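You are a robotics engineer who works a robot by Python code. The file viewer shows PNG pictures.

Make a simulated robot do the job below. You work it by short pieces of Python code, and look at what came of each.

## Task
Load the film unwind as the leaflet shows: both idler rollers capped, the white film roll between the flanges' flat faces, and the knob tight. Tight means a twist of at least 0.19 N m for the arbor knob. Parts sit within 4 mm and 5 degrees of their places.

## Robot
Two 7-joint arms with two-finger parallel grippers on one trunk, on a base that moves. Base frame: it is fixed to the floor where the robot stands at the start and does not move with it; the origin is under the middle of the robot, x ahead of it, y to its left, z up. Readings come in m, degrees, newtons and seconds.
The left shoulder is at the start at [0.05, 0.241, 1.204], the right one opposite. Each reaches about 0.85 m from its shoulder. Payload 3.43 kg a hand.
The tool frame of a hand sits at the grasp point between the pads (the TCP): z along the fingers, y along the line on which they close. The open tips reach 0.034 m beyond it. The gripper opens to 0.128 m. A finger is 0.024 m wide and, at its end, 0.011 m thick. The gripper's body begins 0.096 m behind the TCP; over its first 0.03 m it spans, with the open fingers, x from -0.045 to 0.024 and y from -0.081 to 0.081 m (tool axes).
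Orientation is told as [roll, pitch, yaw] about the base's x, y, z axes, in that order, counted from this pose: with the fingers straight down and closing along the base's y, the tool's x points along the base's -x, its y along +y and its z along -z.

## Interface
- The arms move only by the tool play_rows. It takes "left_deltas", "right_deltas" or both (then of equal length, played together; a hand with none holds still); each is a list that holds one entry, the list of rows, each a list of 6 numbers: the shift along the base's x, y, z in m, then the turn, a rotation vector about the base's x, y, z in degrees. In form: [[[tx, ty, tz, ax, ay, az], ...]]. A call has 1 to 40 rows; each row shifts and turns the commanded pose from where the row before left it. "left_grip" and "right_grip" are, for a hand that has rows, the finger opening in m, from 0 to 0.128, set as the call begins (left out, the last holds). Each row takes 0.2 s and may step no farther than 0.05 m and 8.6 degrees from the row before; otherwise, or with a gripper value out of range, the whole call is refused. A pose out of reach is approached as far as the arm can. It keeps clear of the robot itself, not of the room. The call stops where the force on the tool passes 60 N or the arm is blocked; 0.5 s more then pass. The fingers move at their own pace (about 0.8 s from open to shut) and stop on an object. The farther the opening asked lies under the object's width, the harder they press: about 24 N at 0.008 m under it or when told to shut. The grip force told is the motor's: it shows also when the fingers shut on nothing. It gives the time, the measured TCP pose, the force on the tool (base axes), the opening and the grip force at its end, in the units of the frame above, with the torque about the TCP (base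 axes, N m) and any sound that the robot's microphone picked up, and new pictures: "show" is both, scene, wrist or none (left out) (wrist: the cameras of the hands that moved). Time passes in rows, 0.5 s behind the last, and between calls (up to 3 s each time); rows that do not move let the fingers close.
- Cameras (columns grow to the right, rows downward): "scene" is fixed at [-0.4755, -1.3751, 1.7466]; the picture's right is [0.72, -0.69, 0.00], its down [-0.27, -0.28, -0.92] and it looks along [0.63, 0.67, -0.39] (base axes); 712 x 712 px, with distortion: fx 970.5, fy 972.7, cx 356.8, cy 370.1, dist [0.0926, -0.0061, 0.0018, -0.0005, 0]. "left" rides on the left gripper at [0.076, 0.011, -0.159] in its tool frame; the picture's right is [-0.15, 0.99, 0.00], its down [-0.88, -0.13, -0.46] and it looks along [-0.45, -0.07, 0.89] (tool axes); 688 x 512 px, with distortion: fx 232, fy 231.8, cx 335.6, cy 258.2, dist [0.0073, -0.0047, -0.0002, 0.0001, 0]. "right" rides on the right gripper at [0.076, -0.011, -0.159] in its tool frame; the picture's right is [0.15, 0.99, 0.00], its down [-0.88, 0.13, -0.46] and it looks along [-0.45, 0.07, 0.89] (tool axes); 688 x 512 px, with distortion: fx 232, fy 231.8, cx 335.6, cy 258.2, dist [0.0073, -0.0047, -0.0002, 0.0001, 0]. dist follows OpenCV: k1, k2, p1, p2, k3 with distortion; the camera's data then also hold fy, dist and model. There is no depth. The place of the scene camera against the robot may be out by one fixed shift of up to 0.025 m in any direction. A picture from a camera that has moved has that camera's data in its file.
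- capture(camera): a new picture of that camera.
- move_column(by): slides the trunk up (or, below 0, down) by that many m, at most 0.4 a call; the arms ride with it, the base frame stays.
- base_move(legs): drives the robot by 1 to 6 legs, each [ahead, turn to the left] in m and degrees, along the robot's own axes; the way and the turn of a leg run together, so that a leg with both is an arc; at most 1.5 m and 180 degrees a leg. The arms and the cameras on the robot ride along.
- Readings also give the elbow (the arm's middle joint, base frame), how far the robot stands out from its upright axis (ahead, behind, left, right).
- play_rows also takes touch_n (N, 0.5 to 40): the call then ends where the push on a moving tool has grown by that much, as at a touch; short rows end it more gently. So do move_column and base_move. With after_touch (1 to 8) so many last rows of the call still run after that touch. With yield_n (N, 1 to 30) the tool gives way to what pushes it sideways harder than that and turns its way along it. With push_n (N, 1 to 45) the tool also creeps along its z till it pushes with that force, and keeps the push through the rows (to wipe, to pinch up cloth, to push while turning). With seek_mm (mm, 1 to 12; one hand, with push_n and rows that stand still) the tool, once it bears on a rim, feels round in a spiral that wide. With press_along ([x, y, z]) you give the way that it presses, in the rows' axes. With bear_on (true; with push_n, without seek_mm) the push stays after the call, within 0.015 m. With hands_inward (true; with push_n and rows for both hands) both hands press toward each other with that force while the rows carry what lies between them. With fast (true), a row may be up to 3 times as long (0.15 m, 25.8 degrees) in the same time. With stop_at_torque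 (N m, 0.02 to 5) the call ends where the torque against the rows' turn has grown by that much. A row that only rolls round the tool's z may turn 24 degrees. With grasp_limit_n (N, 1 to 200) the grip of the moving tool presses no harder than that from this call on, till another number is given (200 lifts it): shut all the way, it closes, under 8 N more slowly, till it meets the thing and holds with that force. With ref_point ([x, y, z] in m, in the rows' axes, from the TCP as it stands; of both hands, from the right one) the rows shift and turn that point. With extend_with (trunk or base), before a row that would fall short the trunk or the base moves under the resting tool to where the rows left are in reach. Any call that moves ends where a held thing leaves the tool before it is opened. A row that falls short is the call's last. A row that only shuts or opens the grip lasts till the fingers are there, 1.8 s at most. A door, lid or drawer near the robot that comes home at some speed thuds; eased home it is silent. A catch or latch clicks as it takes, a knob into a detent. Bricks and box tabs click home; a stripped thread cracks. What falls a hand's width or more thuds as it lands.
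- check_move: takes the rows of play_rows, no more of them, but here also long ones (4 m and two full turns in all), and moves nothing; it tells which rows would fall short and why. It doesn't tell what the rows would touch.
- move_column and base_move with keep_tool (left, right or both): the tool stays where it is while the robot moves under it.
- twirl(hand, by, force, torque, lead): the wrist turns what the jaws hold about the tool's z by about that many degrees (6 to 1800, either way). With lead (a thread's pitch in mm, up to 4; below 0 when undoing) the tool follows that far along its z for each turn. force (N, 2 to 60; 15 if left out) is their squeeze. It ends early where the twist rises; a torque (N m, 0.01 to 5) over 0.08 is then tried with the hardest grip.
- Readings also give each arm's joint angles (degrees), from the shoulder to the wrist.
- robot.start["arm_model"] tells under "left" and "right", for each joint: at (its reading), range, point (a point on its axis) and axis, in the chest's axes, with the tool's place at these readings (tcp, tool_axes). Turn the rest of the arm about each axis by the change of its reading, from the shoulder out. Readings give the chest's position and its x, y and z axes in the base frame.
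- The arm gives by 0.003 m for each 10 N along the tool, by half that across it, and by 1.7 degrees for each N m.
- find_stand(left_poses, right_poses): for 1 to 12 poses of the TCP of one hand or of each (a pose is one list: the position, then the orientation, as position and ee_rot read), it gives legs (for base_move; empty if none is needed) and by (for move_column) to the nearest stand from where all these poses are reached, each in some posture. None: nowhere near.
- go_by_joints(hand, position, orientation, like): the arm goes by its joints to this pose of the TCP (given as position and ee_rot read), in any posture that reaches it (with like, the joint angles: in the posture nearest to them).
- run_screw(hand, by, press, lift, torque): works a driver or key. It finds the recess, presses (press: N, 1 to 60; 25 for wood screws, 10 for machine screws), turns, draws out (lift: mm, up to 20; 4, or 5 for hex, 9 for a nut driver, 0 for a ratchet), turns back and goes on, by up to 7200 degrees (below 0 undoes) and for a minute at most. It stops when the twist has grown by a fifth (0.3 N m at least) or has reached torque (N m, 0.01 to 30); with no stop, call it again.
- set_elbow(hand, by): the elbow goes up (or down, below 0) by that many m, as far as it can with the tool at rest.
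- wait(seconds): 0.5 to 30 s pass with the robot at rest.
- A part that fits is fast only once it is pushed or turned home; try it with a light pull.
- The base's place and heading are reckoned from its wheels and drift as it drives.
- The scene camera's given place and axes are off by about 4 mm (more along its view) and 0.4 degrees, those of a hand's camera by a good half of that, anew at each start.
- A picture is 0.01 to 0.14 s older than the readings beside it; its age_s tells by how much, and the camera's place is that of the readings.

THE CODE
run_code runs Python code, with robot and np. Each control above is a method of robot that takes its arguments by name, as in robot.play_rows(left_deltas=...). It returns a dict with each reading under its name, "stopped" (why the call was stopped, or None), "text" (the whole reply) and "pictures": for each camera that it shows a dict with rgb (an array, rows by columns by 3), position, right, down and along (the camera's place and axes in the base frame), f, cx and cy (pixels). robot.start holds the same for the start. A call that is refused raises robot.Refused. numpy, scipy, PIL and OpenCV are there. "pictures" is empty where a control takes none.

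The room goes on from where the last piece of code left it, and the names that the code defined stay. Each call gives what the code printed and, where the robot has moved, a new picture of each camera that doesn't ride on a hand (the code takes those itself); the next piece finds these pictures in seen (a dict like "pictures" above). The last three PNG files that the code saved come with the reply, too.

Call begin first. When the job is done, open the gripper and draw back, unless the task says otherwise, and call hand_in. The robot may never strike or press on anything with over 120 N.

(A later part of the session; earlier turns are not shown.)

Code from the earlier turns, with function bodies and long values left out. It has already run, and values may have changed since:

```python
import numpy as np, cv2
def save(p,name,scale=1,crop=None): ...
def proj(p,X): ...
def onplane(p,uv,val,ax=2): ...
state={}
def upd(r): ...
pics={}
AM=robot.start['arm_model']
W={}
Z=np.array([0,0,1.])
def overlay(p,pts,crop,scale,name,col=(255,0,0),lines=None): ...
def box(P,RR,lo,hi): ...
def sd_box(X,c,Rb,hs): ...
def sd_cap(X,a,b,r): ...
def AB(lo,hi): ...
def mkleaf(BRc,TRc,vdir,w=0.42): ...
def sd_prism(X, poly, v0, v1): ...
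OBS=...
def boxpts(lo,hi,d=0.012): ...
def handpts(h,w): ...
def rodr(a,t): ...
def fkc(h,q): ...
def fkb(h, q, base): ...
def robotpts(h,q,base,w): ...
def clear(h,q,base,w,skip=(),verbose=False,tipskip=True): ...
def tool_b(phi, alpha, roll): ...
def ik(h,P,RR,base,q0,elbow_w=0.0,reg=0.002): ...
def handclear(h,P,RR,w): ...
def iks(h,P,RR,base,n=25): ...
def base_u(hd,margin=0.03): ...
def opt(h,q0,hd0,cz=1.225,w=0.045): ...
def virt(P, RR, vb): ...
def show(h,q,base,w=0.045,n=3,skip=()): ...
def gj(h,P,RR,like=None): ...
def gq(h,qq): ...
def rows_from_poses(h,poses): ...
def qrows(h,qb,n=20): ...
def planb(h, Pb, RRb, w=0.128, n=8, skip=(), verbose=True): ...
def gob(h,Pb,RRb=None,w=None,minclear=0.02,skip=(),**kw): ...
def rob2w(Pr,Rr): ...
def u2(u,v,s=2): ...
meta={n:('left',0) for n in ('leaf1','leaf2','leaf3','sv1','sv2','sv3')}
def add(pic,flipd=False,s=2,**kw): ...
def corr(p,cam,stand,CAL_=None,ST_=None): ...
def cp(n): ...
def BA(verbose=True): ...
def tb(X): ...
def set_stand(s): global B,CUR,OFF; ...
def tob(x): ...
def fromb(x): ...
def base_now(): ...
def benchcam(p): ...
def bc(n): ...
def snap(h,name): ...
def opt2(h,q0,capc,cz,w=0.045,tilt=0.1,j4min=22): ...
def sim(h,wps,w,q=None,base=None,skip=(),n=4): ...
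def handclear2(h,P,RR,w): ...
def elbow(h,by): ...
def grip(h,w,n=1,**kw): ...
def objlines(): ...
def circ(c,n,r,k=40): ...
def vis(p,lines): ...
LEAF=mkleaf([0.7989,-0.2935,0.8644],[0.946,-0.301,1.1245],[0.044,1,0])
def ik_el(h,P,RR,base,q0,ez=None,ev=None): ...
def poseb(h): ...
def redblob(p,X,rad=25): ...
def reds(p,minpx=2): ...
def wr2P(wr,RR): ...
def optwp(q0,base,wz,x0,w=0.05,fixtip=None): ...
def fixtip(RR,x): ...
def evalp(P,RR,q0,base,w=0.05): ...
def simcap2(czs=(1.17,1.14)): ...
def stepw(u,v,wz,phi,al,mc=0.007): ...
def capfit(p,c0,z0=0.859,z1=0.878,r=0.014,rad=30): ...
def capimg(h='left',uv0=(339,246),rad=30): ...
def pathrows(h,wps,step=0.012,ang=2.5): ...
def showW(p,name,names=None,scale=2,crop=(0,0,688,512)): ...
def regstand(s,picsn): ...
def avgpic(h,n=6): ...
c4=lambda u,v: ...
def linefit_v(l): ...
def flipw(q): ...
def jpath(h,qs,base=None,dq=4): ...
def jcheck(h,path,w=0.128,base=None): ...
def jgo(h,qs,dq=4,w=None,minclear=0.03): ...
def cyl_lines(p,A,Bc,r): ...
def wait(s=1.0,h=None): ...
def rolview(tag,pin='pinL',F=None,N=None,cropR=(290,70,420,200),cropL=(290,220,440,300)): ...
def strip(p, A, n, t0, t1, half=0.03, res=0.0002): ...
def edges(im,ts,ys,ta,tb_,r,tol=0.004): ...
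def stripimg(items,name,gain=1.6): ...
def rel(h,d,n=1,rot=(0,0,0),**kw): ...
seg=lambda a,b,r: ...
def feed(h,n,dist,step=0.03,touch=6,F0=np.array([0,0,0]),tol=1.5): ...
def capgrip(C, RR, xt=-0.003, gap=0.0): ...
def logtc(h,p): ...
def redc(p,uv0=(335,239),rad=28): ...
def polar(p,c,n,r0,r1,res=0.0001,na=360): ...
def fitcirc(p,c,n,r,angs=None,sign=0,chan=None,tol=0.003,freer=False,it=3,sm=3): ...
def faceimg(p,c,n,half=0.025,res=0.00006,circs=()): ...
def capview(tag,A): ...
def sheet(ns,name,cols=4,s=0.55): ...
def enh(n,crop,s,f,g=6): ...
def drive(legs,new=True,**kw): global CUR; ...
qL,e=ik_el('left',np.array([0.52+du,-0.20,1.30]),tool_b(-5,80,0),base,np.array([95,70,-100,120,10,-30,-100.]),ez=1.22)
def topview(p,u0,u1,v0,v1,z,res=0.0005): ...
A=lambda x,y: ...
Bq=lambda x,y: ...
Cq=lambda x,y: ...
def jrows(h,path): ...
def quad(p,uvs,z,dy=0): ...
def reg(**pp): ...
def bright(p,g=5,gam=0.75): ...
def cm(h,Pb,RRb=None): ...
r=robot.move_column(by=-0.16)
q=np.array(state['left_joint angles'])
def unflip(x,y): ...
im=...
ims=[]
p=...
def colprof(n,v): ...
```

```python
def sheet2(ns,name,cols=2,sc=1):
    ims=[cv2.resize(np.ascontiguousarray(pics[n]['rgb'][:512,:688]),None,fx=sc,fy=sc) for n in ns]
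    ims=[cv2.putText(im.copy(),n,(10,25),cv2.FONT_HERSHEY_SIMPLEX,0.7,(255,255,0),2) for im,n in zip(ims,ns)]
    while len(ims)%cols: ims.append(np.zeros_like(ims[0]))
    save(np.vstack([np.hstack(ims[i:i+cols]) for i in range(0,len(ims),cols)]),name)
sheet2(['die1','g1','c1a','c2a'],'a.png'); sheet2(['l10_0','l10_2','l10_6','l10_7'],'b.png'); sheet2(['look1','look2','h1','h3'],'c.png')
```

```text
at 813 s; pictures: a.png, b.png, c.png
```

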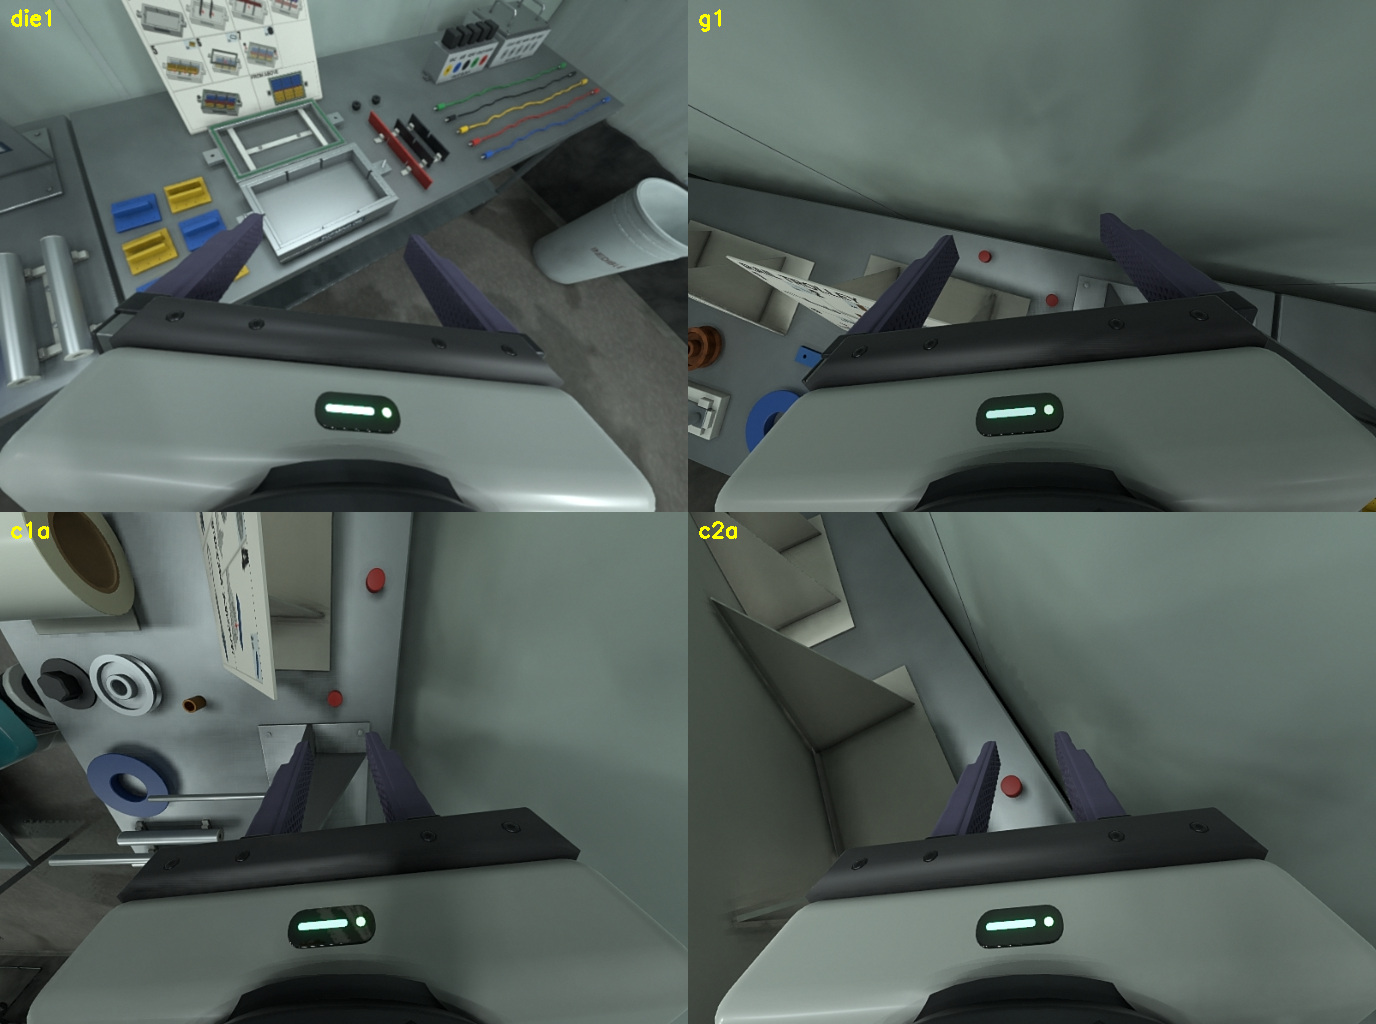

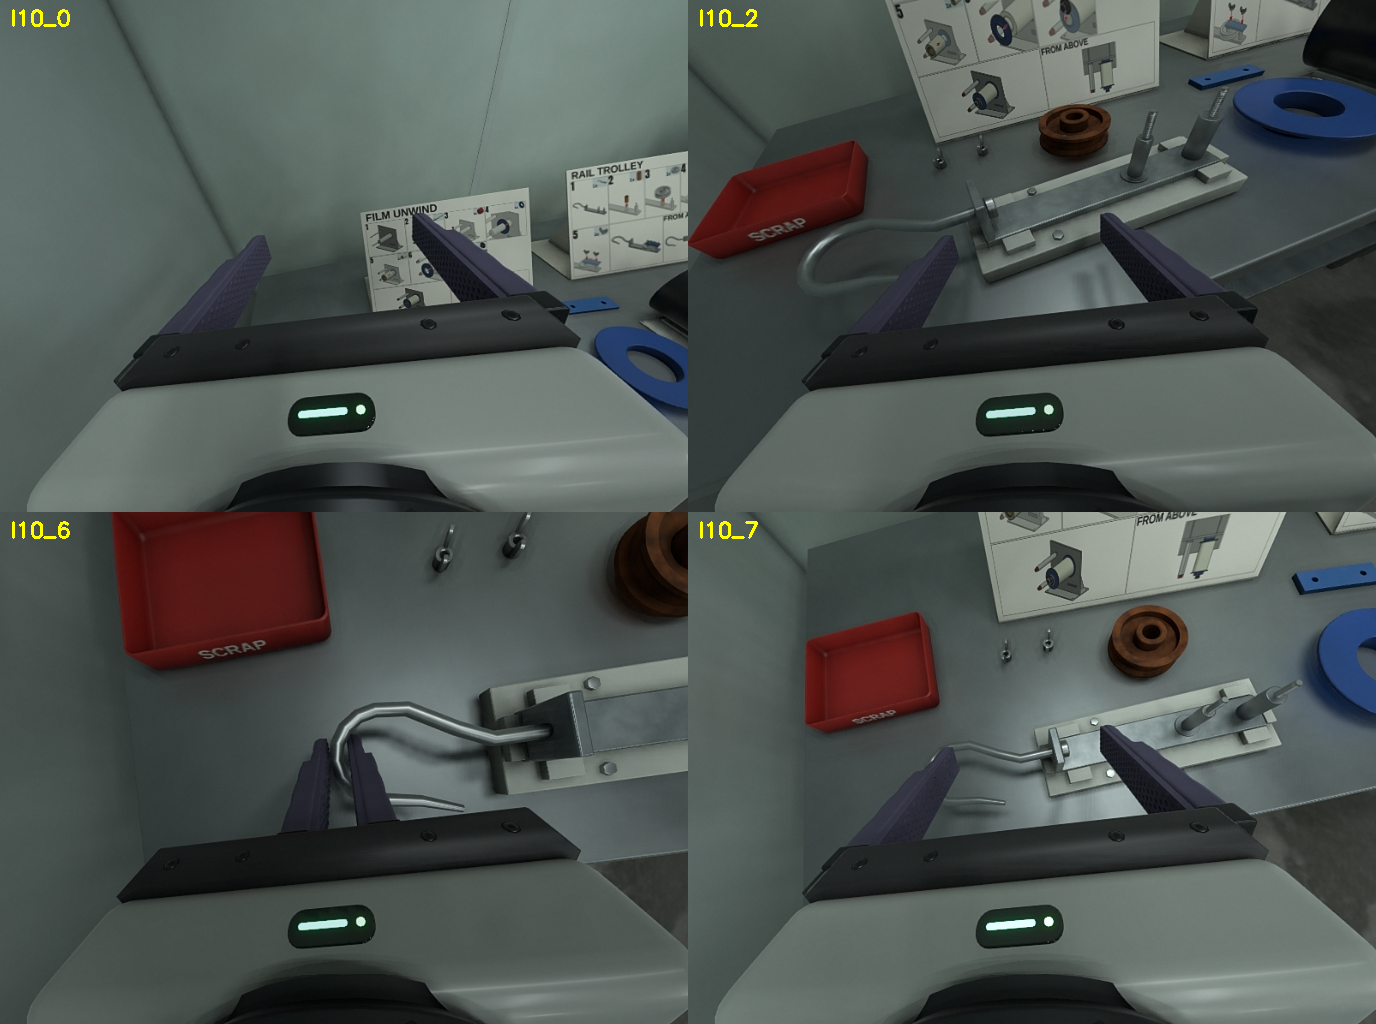

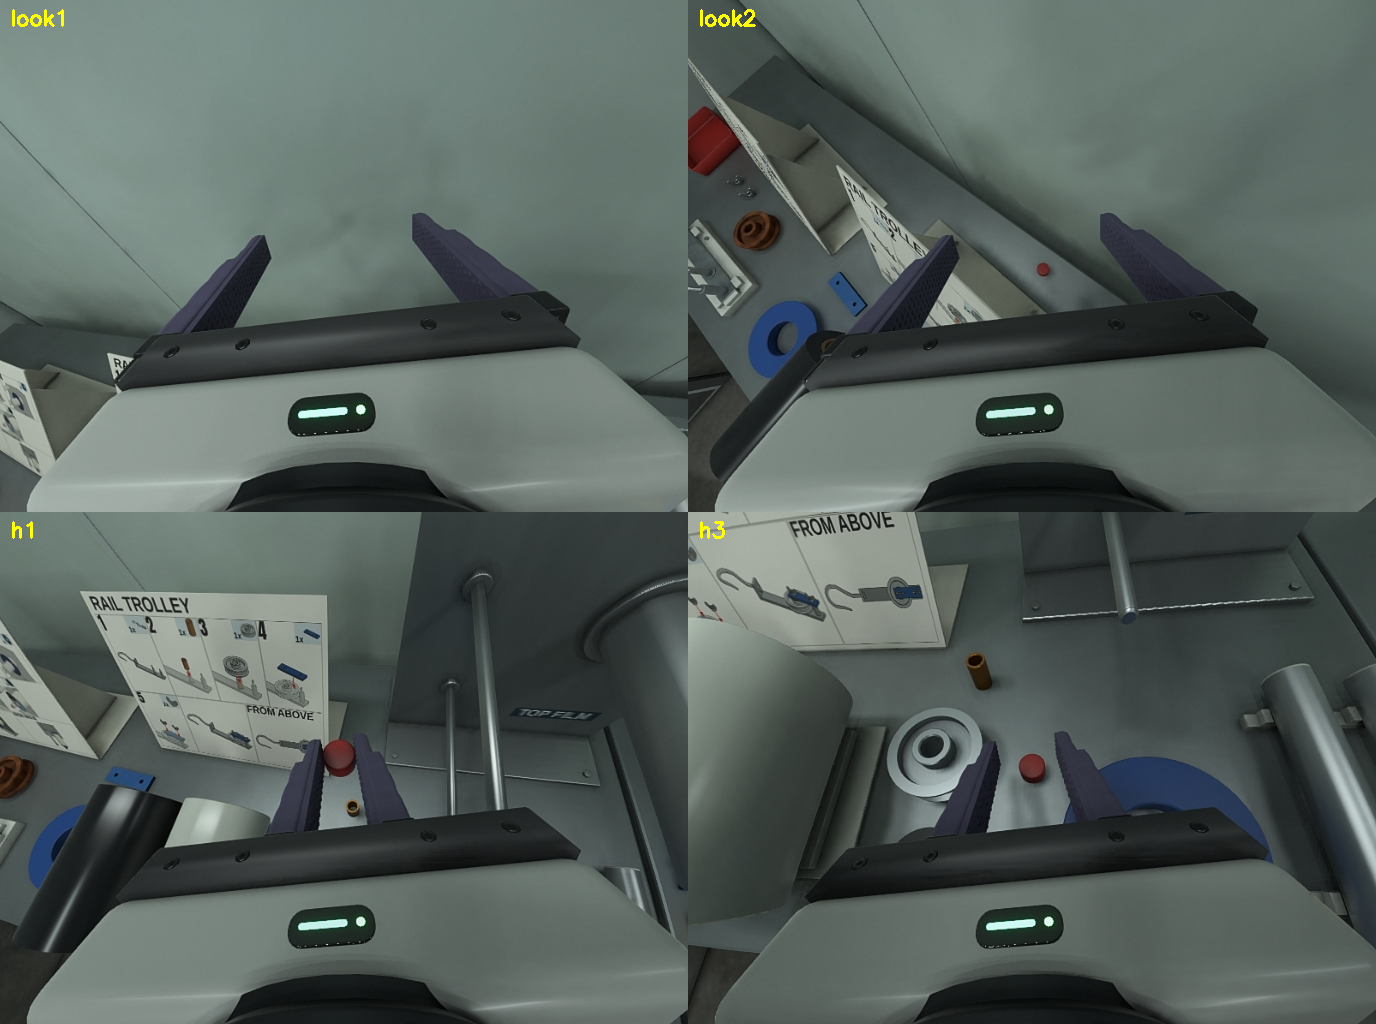

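```python
p=bc('die1'); print(p['position'],meta.get('die1'))
save(p,'a.png',3,(90,0,480,290))
for nm,uv,z in [('cardBL',(197,135),.862),('cardBR',(322,97),.862),('red1',(376,126),.865),('red2',(429,188),.865),('blk1',(400,131),.865),('blk2',(434,166),.865),('frL',(205,157),.875),('frR',(344,118),.875),('cabg1',(434,108),.865),('cabg2',(566,65),.865),('boxL',(237,219),.9),('boxR',(391,166),.9)]:
    print(nm,onplane(p,uv,z))
sheet2(['room1','room2','room3','room4','room5','room6'],'b.png')
```

```text
[ 0.2594 -1.103   1.3737] ('right', 4)
cardBL [ 0.9177 -1.1025  0.862 ]
cardBR [ 0.9374 -1.5137  0.862 ]
red1 [ 0.7502 -1.6082  0.865 ]
red2 [ 0.4776 -1.6132  0.865 ]
blk1 [ 0.7009 -1.6705  0.865 ]
blk2 [ 0.5367 -1.6821  0.865 ]
frL [ 0.8181 -1.0959  0.875 ]
frR [ 0.8093 -1.5208  0.875 ]
cabg1 [ 0.7458 -1.8564  0.865 ]
cabg2 [ 0.7458 -2.6653  0.865 ]
boxL [ 0.589 -1.099  0.9  ]
boxR [ 0.5696 -1.5252  0.9   ]
at 813 s; pictures: a.png, b.png
```

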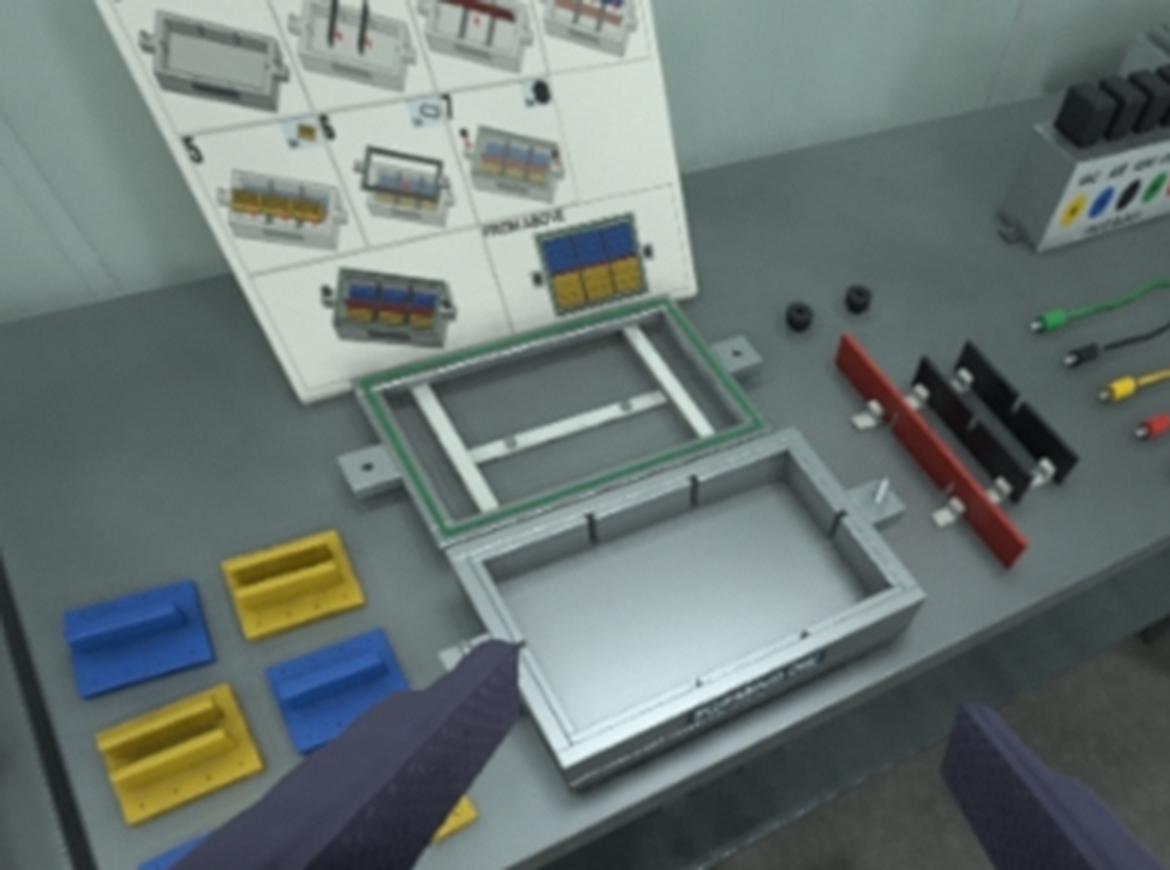

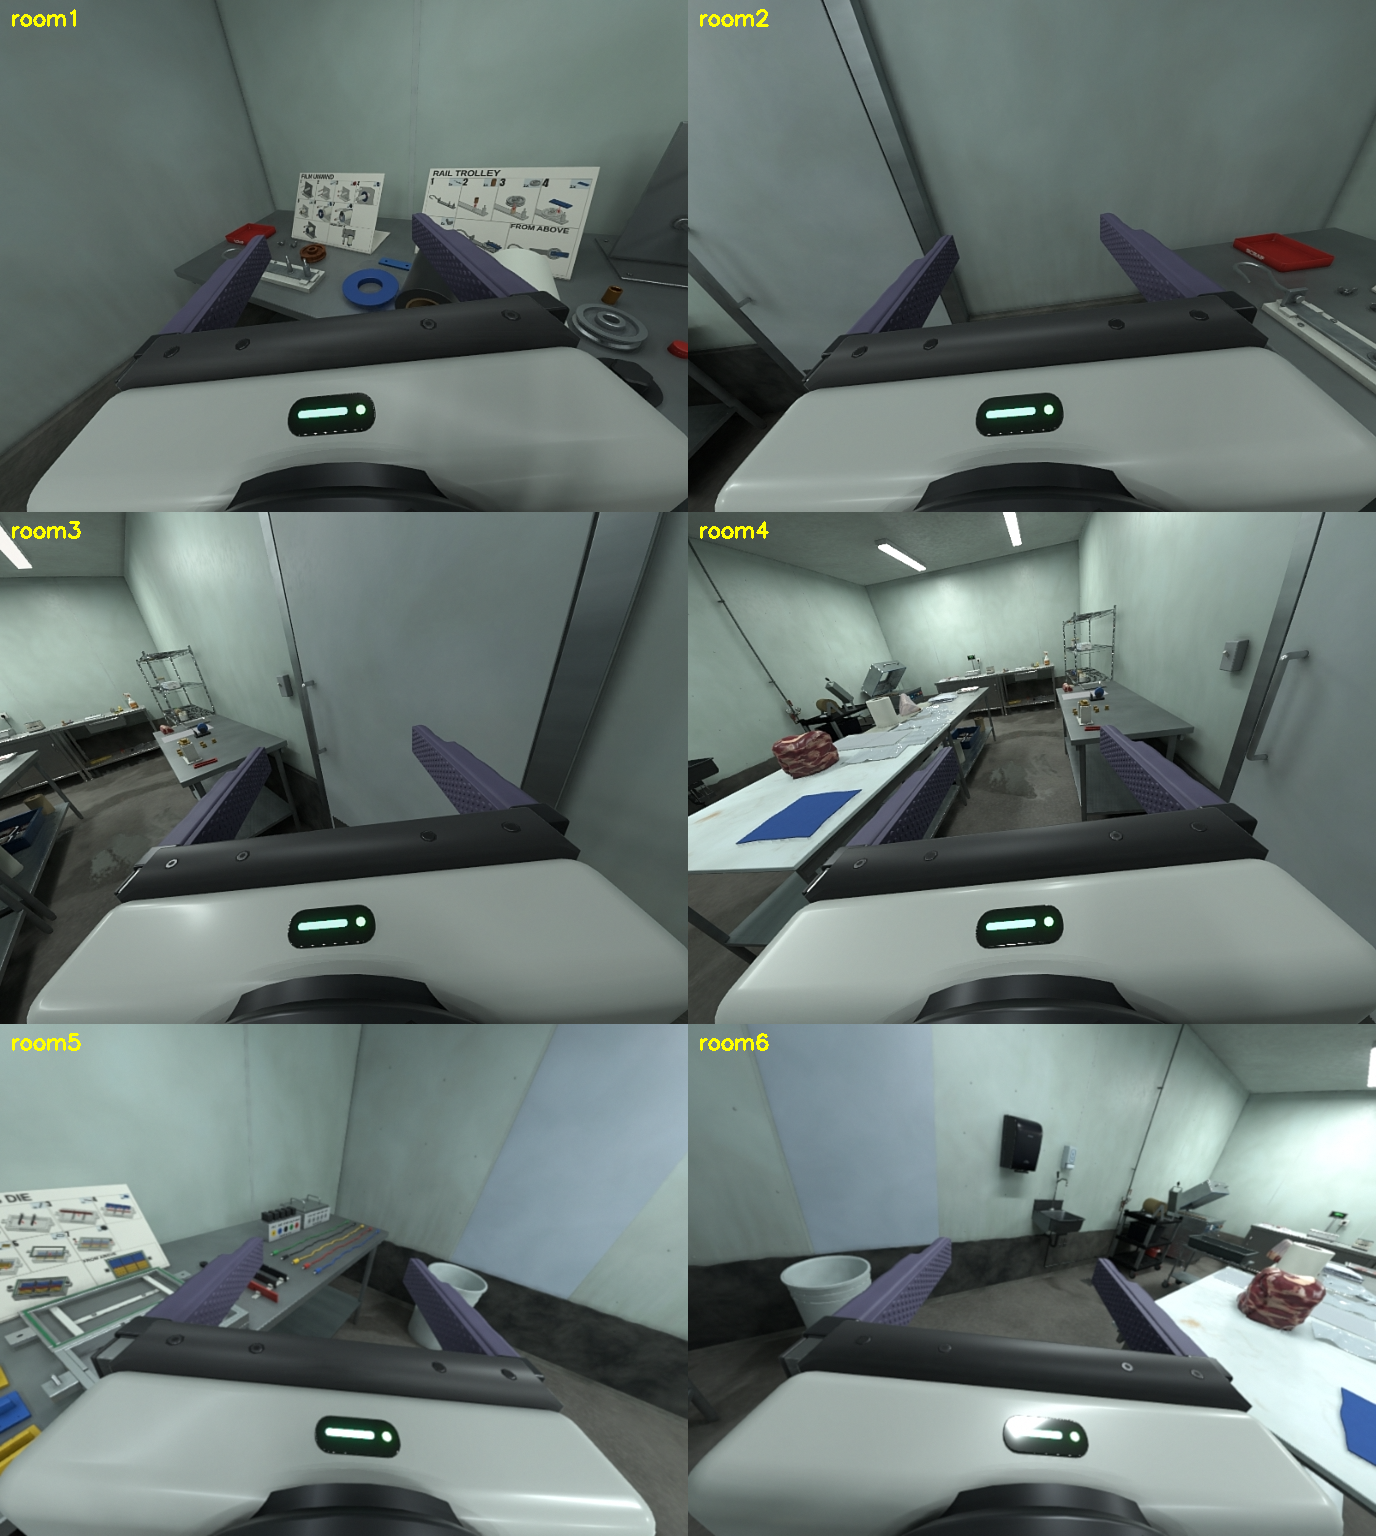

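```python
r=robot.move_column(by=0.29); upd(r); print(r.get('stopped'),base_now(),poseb('left')[0])
r=jgo('left',[[-14,7,0,32,99,60,-18],[-3,10,0,50,70,25,-55],[15,14,-8,90,45,-25,-90],[50,35,-35,115,38,-45,-105],qL])
print(list(OBS))
```

```text
None (-0.22163589204255255, -0.08753744276139369, -88.52861945237139, 1.2089) [ 0.3357 -0.1564  0.5126]
jplan 51 (0.217, 'table', 'body', array([ -0.,  11.,  -1.,  56.,  66.,  17., -60.]))
   [  85.   65.  -57.  129.   38.  -70. -119.] elb [ 0.2974 -0.2724  1.2071] [('white', 0.227, 'elbow'), ('knob', 0.3, 'elbow'), ('table', 0.305, 'elbow')]
['wall', 'table', 'leaf', 'leafbase', 'gusset', 'plate', 'standbase', 'standgus', 'pinU', 'pinL', 'arbor', 'white', 'black', 'bush', 'pulley', 'knob', 'shelf', 'floor', 'cut']
at 833 s; pictures: scene
```

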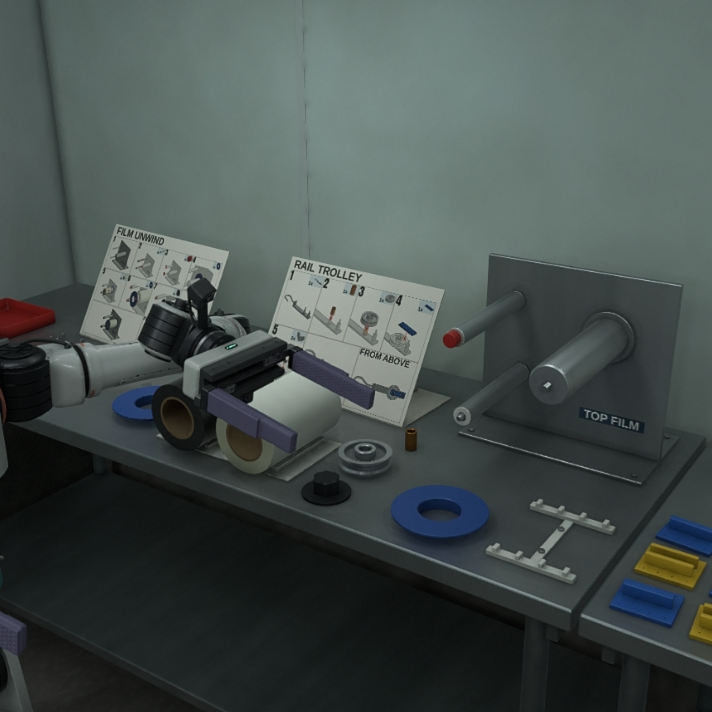

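```python
unit=lambda x:np.array(x,float)/np.linalg.norm(x)
def cardframe(BL,BR):
    ef=unit([BR[0]-BL[0],BR[1]-BL[1],0]); ep=np.cross(Z,ef); return np.r_[BL[0],BL[1],0.8615],np.array([ef,ep,Z]).T   # x along the fold, y along the flap, z up
CARD={'film':cardframe(tb(W['leaf1BL']),tb(W['leaf1BR'])),'rail':cardframe([0.819,0.125],tb(W['leaf2BR']))}
print(CARD)
eb=np.array([0,0.5,0.866]); nb=np.array([0,-0.866,0.5])
def cardobs(name,O,C):
    OBS[name+'B']=lambda X,b=(O+C@(np.array([.21,0,0])+eb*.15),C@np.array([[1,0,0],eb,nb]).T,np.array([.21,.15,.002])):sd_box(X,*b)
    OBS[name+'F']=lambda X,b=(O+C@np.array([.21,.095,0]),C,np.array([.21,.095,.002])):sd_box(X,*b)
for k in ('leaf','leafbase','gusset'): OBS.pop(k,None)
for k in CARD: cardobs(k,*CARD[k])
p=bc('l10_7')
for nm,uv,z in [('trayFL',(806-688,731-512),.885),('trayFR',(938-688,705-512),.885),('trayBR',(921-688,613-512),.885),('trayBL',(806-688,635-512),.885),('stud',(1300-688,683-512),.95),('tabBL',(806-688,548-512),.86)]: print(nm,onplane(p,uv,z))
OBS['lwall']=lambda X:1.28-X[:,1]
OBS['tray']=lambda X,b=AB([0.66,0.76,0.86],[0.92,1.02,0.90]):sd_box(X,*b)
OBS['strap']=lambda X,b=AB([0.44,0.32,0.86],[0.64,0.82,0.96]):sd_box(X,*b)
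def pinchB(O,C,s,gam,depth=0.062):
    z=np.array([1.,0,0])*np.sin(np.radians(gam))-eb*np.cos(np.radians(gam)); x=np.cross(nb,z); x*=np.sign(x@eb); RR=np.array([x,np.cross(z,x),z]).T
    tip=eb*s+np.array([depth,0,0]); return O+C@(tip-z*0.034),C@RR
for name,sk in (('film',('filmB',)),('rail',('filmB','filmF','railB'))):
    O,C=CARD[name]
    for hd in (-30,-45,-60,-75):
        for dv in (0.0,0.15):
            Pp,RRp=pinchB(O,C,0.15,80); base=(base_u(hd,0.05),O[1]+0.05+dv,hd,1.2)
            q,e,a=ik(  'left',Pp,RRp,base,np.array([90,60,-90,40,0,-50,-90.]))
            print(name,hd,np.round(base[:2],2),round(e,3),end=''); show('left',q,base,0.04,skip=sk)
```

```text
{'film': (array([0.8049, 0.7014, 0.8615]), array([[-0.0867,  0.9962,  0.    ],
       [-0.9962, -0.0867,  0.    ],
       [ 0.    ,  0.    ,  1.    ]])), 'rail': (array([0.819 , 0.125 , 0.8615]), array([[-0.0444,  0.999 ,  0.    ],
       [-0.999 , -0.0444,  0.    ],
       [ 0.    ,  0.    ,  1.    ]]))}
trayFL [0.6664 1.0277 0.885 ]
trayFR [0.6581 0.8143 0.885 ]
trayBR [0.8349 0.8232 0.885 ]
trayBL [0.8505 1.0314 0.885 ]
stud [0.5437 0.4016 0.95  ]
tabBL [1.1107 1.0651 0.86  ]
film -30 [0.19 0.75] 0.0   [ 74.  43. -95.  36.   2.  75. -78.] elb [0.6518 0.9886 1.1298] [('tray', 0.059, 'box'), ('table', 0.096, 'body'), ('filmF', 0.102, 'tip')]
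film -30 [0.19 0.9 ] 0.004   [ 74.  15. -96.   8.   3.  74. -74.] elb [0.6377 0.9906 1.1159] [('tray', 0.061, 'box'), ('table', 0.097, 'body'), ('filmF', 0.103, 'tip')]
film -45 [0.18 0.75] 0.0   [ 69.  69. -96.  53.   9.  71. -83.] elb [0.6664 1.0018 1.1527] [('tray', 0.059, 'box'), ('table', 0.096, 'body'), ('filmF', 0.102, 'tip')]
film -45 [0.18 0.9 ] 0.0   [ 72.  50. -93.  43.   6.  61. -78.] elb [0.6848 1.0527 1.1333] [('tray', 0.059, 'box'), ('table', 0.096, 'body'), ('filmF', 0.102, 'tip')]
film -60 [0.17 0.75] 0.0   [  73.   92. -112.   62.   21.   74.  -92.] elb [0.679  0.9789 1.1905] [('tray', 0.059, 'box'), ('table', 0.096, 'body'), ('filmF', 0.102, 'tip')]
film -60 [0.17 0.9 ] 0.0   [ 67.  77. -96.  61.  17.  58. -86.] elb [0.7054 1.0587 1.1646] [('tray', 0.059, 'box'), ('table', 0.096, 'body'), ('filmF', 0.102, 'tip')]
film -75 [0.17 0.75] 0.0   [  97.  116. -128.   60.   10.   80.  -88.] elb [0.6615 0.9528 1.1736] [('tray', 0.059, 'box'), ('table', 0.096, 'body'), ('filmF', 0.102, 'tip')]
film -75 [0.17 0.9 ] 0.0   [  84.   99. -122.   66.   26.   64.  -93.] elb [0.7042 1.0291 1.1928] [('tray', 0.059, 'box'), ('table', 0.096, 'body'), ('filmF', 0.102, 'tip')]
rail -30 [0.19 0.18] 0.0   [ 73.  41. -95.  32.   2.  75. -77.] elb [0.6525 0.4041 1.1272] [('table', 0.096, 'body'), ('strap', 0.101, 'elbow'), ('railF', 0.102, 'tip')]
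rail -30 [0.19 0.32] 0.006   [ 74.  15. -92.   8.  -1.  72. -74.] elb [0.6386 0.4166 1.1164] [('strap', 0.09, 'elbow'), ('table', 0.098, 'body'), ('railF', 0.104, 'tip')]
rail -45 [0.18 0.18] 0.0   [ 69.  68. -95.  50.   9.  71. -82.] elb [0.6675 0.4215 1.1501] [('table', 0.096, 'body'), ('railF', 0.102, 'tip'), ('black', 0.109, 'tip')]
rail -45 [0.18 0.32] 0.0   [ 72.  50. -93.  41.   6.  61. -77.] elb [0.6846 0.4728 1.1316] [('table', 0.096, 'body'), ('railF', 0.102, 'tip'), ('black', 0.109, 'tip')]
rail -60 [0.17 0.18] 0.0   [  71.   91. -111.   59.   23.   74.  -92.] elb [0.681  0.3988 1.189 ] [('table', 0.096, 'body'), ('railF', 0.102, 'tip'), ('black', 0.109, 'tip')]
rail -60 [0.17 0.32] 0.0   [ 67.  77. -95.  59.  18.  58. -86.] elb [0.7056 0.4808 1.1631] [('table', 0.096, 'body'), ('railF', 0.102, 'tip'), ('black', 0.109, 'tip')]
rail -75 [0.17 0.18] 0.0   [  99.  115. -130.   57.   11.   80.  -87.] elb [0.6633 0.3734 1.1691] [('table', 0.096, 'body'), ('railF', 0.102, 'tip'), ('black', 0.109, 'tip')]
rail -75 [0.17 0.32] 0.0   [  84.   99. -123.   64.   28.   63.  -93.] elb [0.7052 0.4501 1.1922] [('table', 0.096, 'body'), ('railF', 0.102, 'tip'), ('black', 0.109, 'tip')]
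at 833 s; pictures: none, as the robot has not moved
```

```python
def pinchF(O,C,dl=50,along=0.055,tipy=0.11):
    z=np.array([np.cos(np.radians(dl)),np.sin(np.radians(dl)),0]); x=np.array([-z[1],z[0],0]); RR=np.array([x,np.cross(z,x),z]).T
    tip=np.array([along,tipy,0]); return O+C@(tip-z*0.034),C@RR
def Cend(az):   # card on its right end, flap running from the fold toward azimuth az
    ep=np.array([np.cos(np.radians(az)),np.sin(np.radians(az)),0]); ef=-Z; return np.array([ef,ep,np.cross(ef,ep)]).T
TA=np.degrees(np.arctan2(0.30*np.sin(np.radians(60)),0.19-0.15)); print('flap slope',TA)
def Ctent(th,ta=TA):
    ef=np.array([np.cos(np.radians(th)),np.sin(np.radians(th)),0]); rt=np.cross(ef,Z); ep=-Z*np.sin(np.radians(ta))+rt*np.cos(np.radians(ta)); return np.array([ef,ep,np.cross(ef,ep)]).T
print(Ctent(0)@eb, Cend(180)@eb)
b0=(0,0,0,0.83)
def tr(nm,P_,R_,q,base):
    q,e,a=ik('left',P_,R_,base,np.array(q,float)); pts=fkb('left',q,base)[2]; print(nm,np.round(P_,3),round(e,4),np.round(q),'elb',pts[3],'wr',pts[5]); return q
q=[-10,0,40,34,65,43,-23]
qT=tr('tent',*pinchF(np.array([0.25,0.45,0.19]),Ctent(0)),[10,10,0,34,0,30,-10],b0)
q=qT
for t in (0.25,0.5,0.75,1):
    C=rodr(np.array([0,1.,0]),np.radians(90*t))@Ctent(0); O=np.array([0.25-0.15*t,0.45,0.19+0.42*np.sin(np.radians(90*t))-0.19*(1-np.cos(np.radians(90*t)))+0.02])
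    q=tr(t,*pinchF(O,C),q,b0)
print(C)
qE=tr('endB',*pinchB(np.array([0.1,0.45,0.42]),C,0.15,80),q,b0)
qE2=tr('endB hi',*pinchB(np.array([0.3,0.45,0.52]),C,0.15,80),qE,(0,0,0,1.1))
for az in (180,150,120,90,60,0): tr(az,*pinchB(np.array([0.35,0.45,0.62]),Cend(az),0.15,80),[40,30,-40,60,0,-30,-78],(0,0,0,1.2))
```

```text
flap slope 81.24746174327723
[ 0.      0.7798 -0.626 ] [-0.5    0.866  0.   ]
tent [0.283 0.437 0.107] 0.0 [ -7.  33. -34.  35.   3.  25.  48.] elb [0.0347 0.3985 0.5626] wr [0.1315 0.4646 0.2857]
0.25 [0.211 0.437 0.267] 0.0 [-32.  78. -37. 102.  18. -13.  69.] elb [0.0235 0.5418 0.7565] wr [0.1396 0.4646 0.4901]
0.5 [0.14  0.437 0.369] 0.0 [-51. 116. -32. 121.  42.  -9.  78.] elb [0.1609 0.5233 0.8977] wr [0.1588 0.4646 0.6029]
0.75 [0.074 0.437 0.418] 0.0 [-35. 114. -38. 122.  99. -36.  24.] elb [0.1302 0.5286 0.9163] wr [0.1806 0.4646 0.6269]
1 [0.017 0.437 0.407] 0.0 [-29.  90. -32. 110.  92. -76.  25.] elb [0.0594 0.5511 0.8122] wr [0.1957 0.4647 0.5585]
[[ 0.     -0.9884 -0.1522]
 [ 0.     -0.1522  0.9884]
 [-1.     -0.     -0.    ]]
endB [0.002 0.572 0.391] 0.0 [-31. 108. -82. 100.  65.  33. -23.] elb [0.0921 0.542  0.8947] wr [-0.0232  0.6035  0.6239]
endB hi [0.202 0.572 0.491] 0.0001 [  51.   69. -139.   64.   13.   19.   42.] elb [0.1348 0.5266 1.0116] wr [0.1766 0.6035 0.7239]
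180 [0.272 0.585 0.591] 0.0001 [ -5.  49.  -5.  49.  74. -58. -99.] elb [0.0518 0.4738 0.9941] wr [0.2515 0.6205 0.8239]
150 [0.35  0.606 0.591] 0.0089 [  34.   42.  -26.    8.   73.  -60. -143.] elb [0.197  0.4402 1.0121] wr [0.34   0.6324 0.8306]
120 [0.428 0.585 0.591] 0.0274 [  42.   36.  -37.    8.   69.  -58. -161.] elb [0.2328 0.4149 1.0186] wr [0.41   0.5828 0.8431]
90 [0.485 0.528 0.591] 0.0326 [  48.   32.  -74.   13.   89.  -55. -172.] elb [0.2554 0.3908 1.0214] wr [0.4695 0.5085 0.8461]
60 [0.506 0.45  0.591] 0.0279 [  54.   32.  -99.   31.   90.  -52. -172.] elb [0.2693 0.387  1.0353] wr [0.4971 0.4096 0.8404]
0 [0.428 0.315 0.591] 0.0109 [  73.   24. -147.   71.   79.  -34. -172.] elb [0.3198 0.3562 1.0978] wr [0.4113 0.2659 0.826 ]
at 833 s; pictures: none, as the robot has not moved
```

```python
sheet2(['base1','hip1','hip2','low1'],'a.png')
for n in ('base1','hip1','hip2'): print(n,pics[n]['position'],pics[n]['along'],meta.get(n))
```

```text
base1 [ 0.2157 -0.5453  1.1602] [ 0.2267  0.3714 -0.9003] None
hip1 [ 0.4772 -0.6602  1.1526] [-0.2755  0.1269 -0.9529] ('right', 1)
hip2 [ 0.5408 -0.6796  1.1098] [-0.5298  0.6805 -0.5062] ('right', 1)
at 833 s; pictures: a.png
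```

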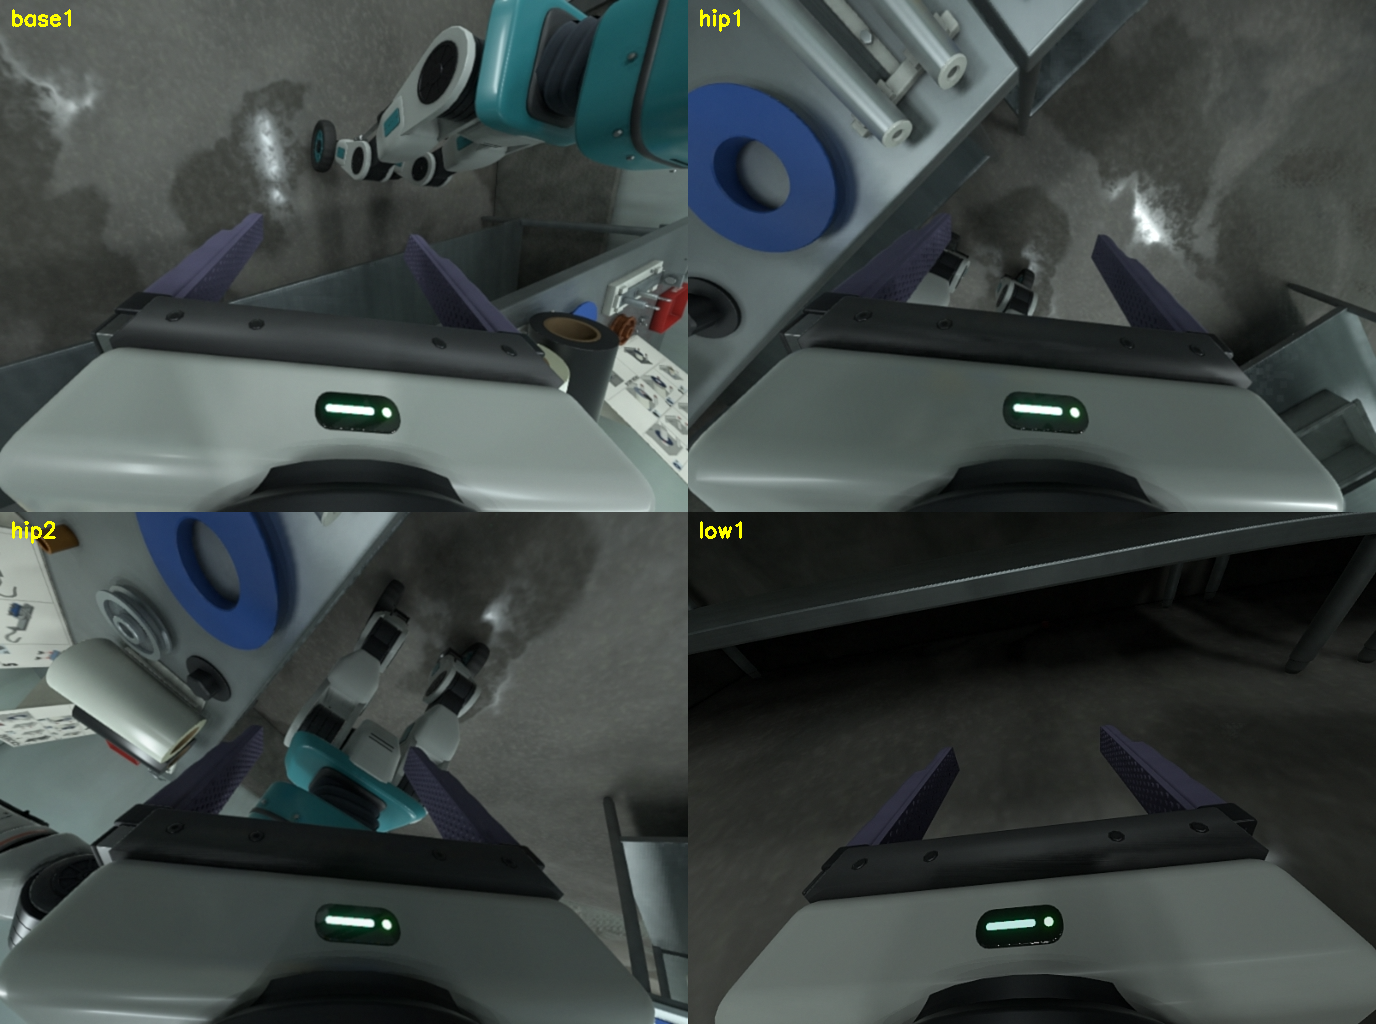

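```python
def legs_to(u,v,hd,rev=False):
    b=base_now(); d=np.array([u-b[0],v-b[1]]); a=np.degrees(np.arctan2(d[1],d[0]))+(180 if rev else 0); w=lambda x:float((x+180)%360-180)
    return [[0,w(a-b[2])],[float(np.linalg.norm(d))*(-1 if rev else 1),0],[0,w(hd-a)]]
Sref=snap('scene','Sref') if False else None
lg=legs_to(0.03,0.86,-35,rev=True); print(lg); r=drive(lg)
pl=snap('left','k0l'); pr=snap('right','k0r'); showW(pl,'a.png'); showW(pr,'b.png')
```

```text
[[0, -16.349614095074458], [-0.9804856808538948, 0], [0, 69.8782335474458]]
stand 25 [   0.0216    0.7941 -105.3783    1.2086] stopped in leg 2: the robot was blocked (the scanner: something stands in the base's way); the commanded pose is now the measured one  [0.596, 0.28, 0.582, 0.587]
at 843 s; pictures: scene, a.png, b.png
```

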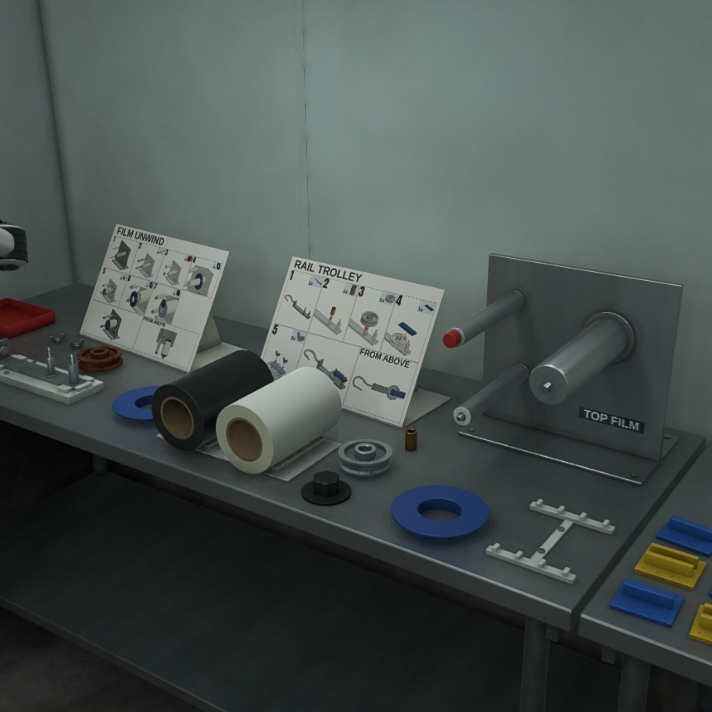

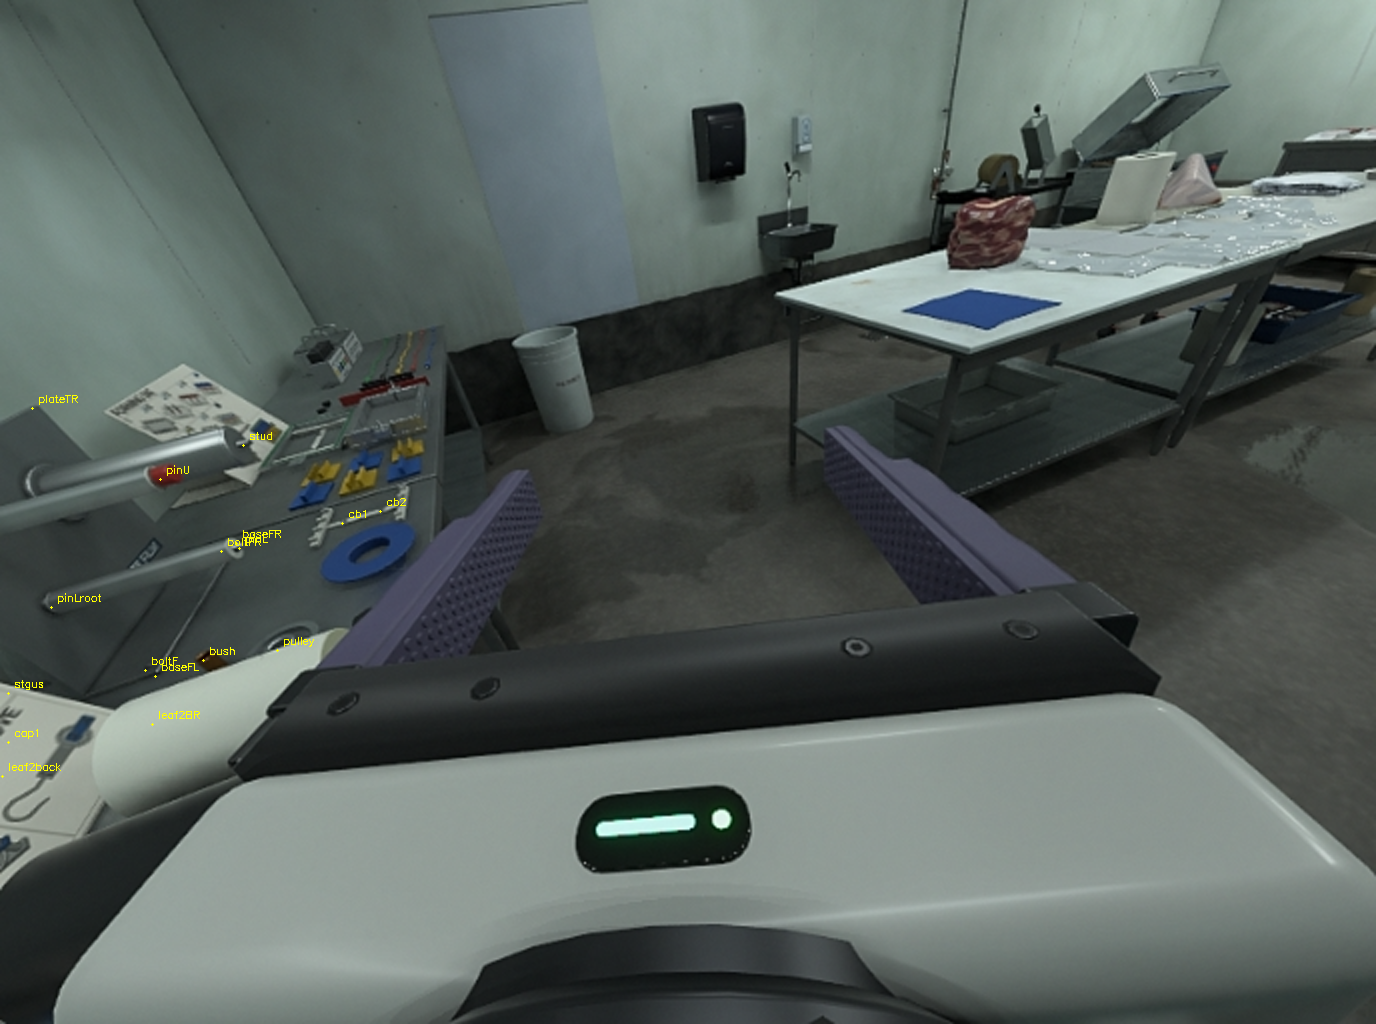

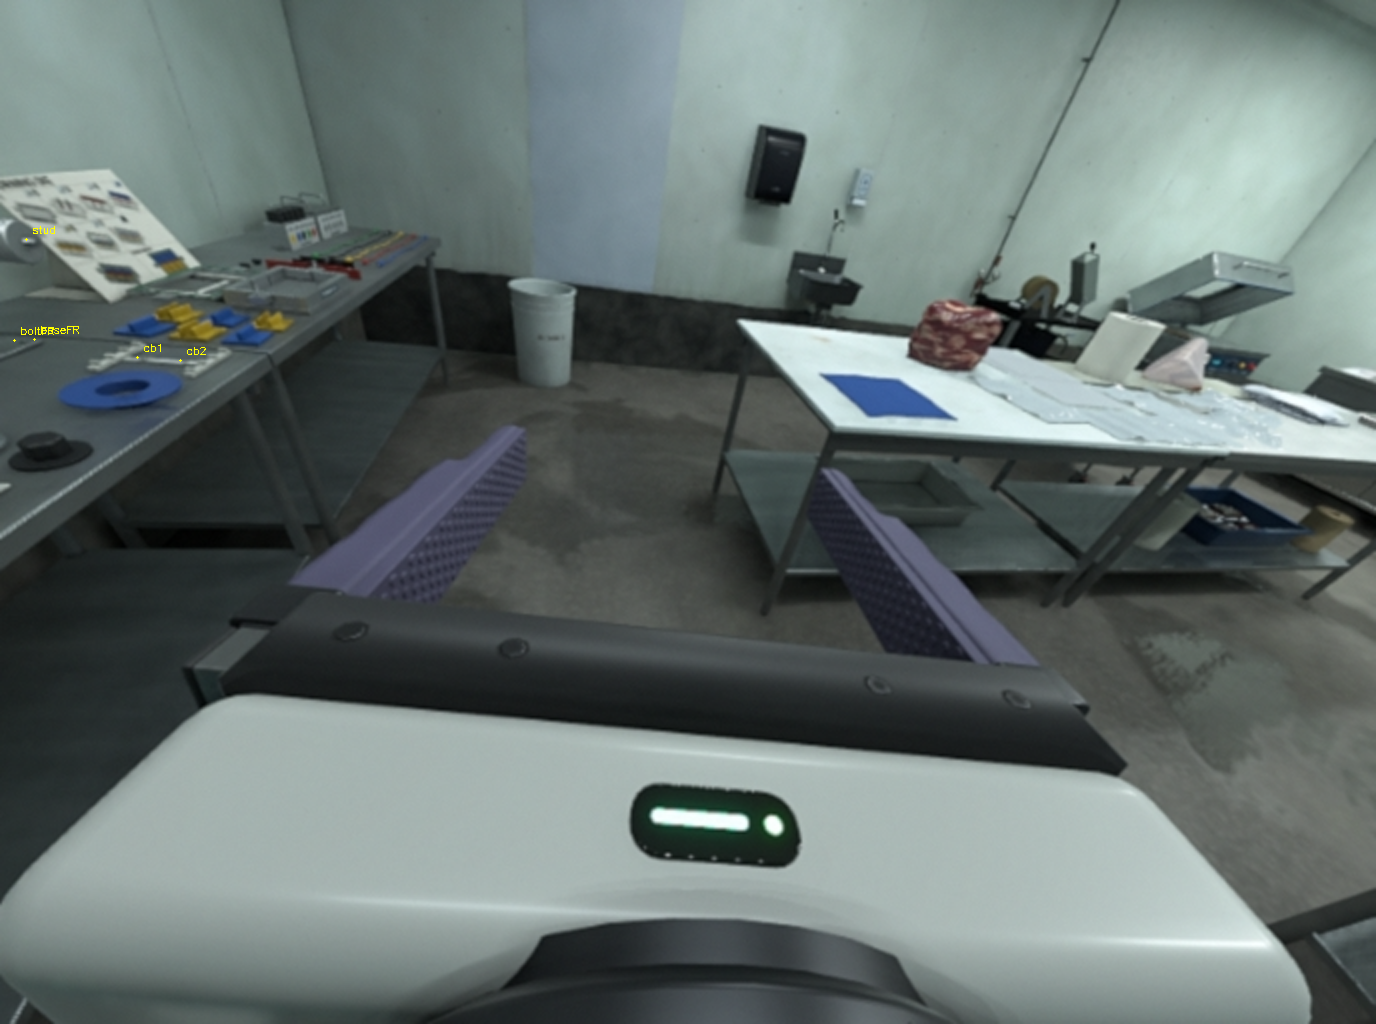

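```python
Sref=snap('scene','Sref')
for uv in [(38,10),(55,150),(72,280)]: print('corner',onplane(Sref,uv,1.16,0))
p=bc('d3'); print('wall foot',onplane(p,unflip(5,716),0.0),onplane(p,unflip(30,708),0.0))
p=bc('room2'); print('room2',onplane(p,(1000-688,318),0.0),onplane(p,(1100-688,305),0.0))
sheet2(['room2','room3','low2','low3'],'a.png')
```

```text
corner [1.16   1.1437 1.6183]
corner [1.16   1.1522 1.2353]
corner [1.16   1.1512 0.8345]
wall foot [1.0569 1.0911 0.    ] [1.0905 1.0895 0.    ]
room2 [-0.4967  1.7199  0.    ] [0.3709 1.7352 0.    ]
at 843 s; pictures: a.png
```

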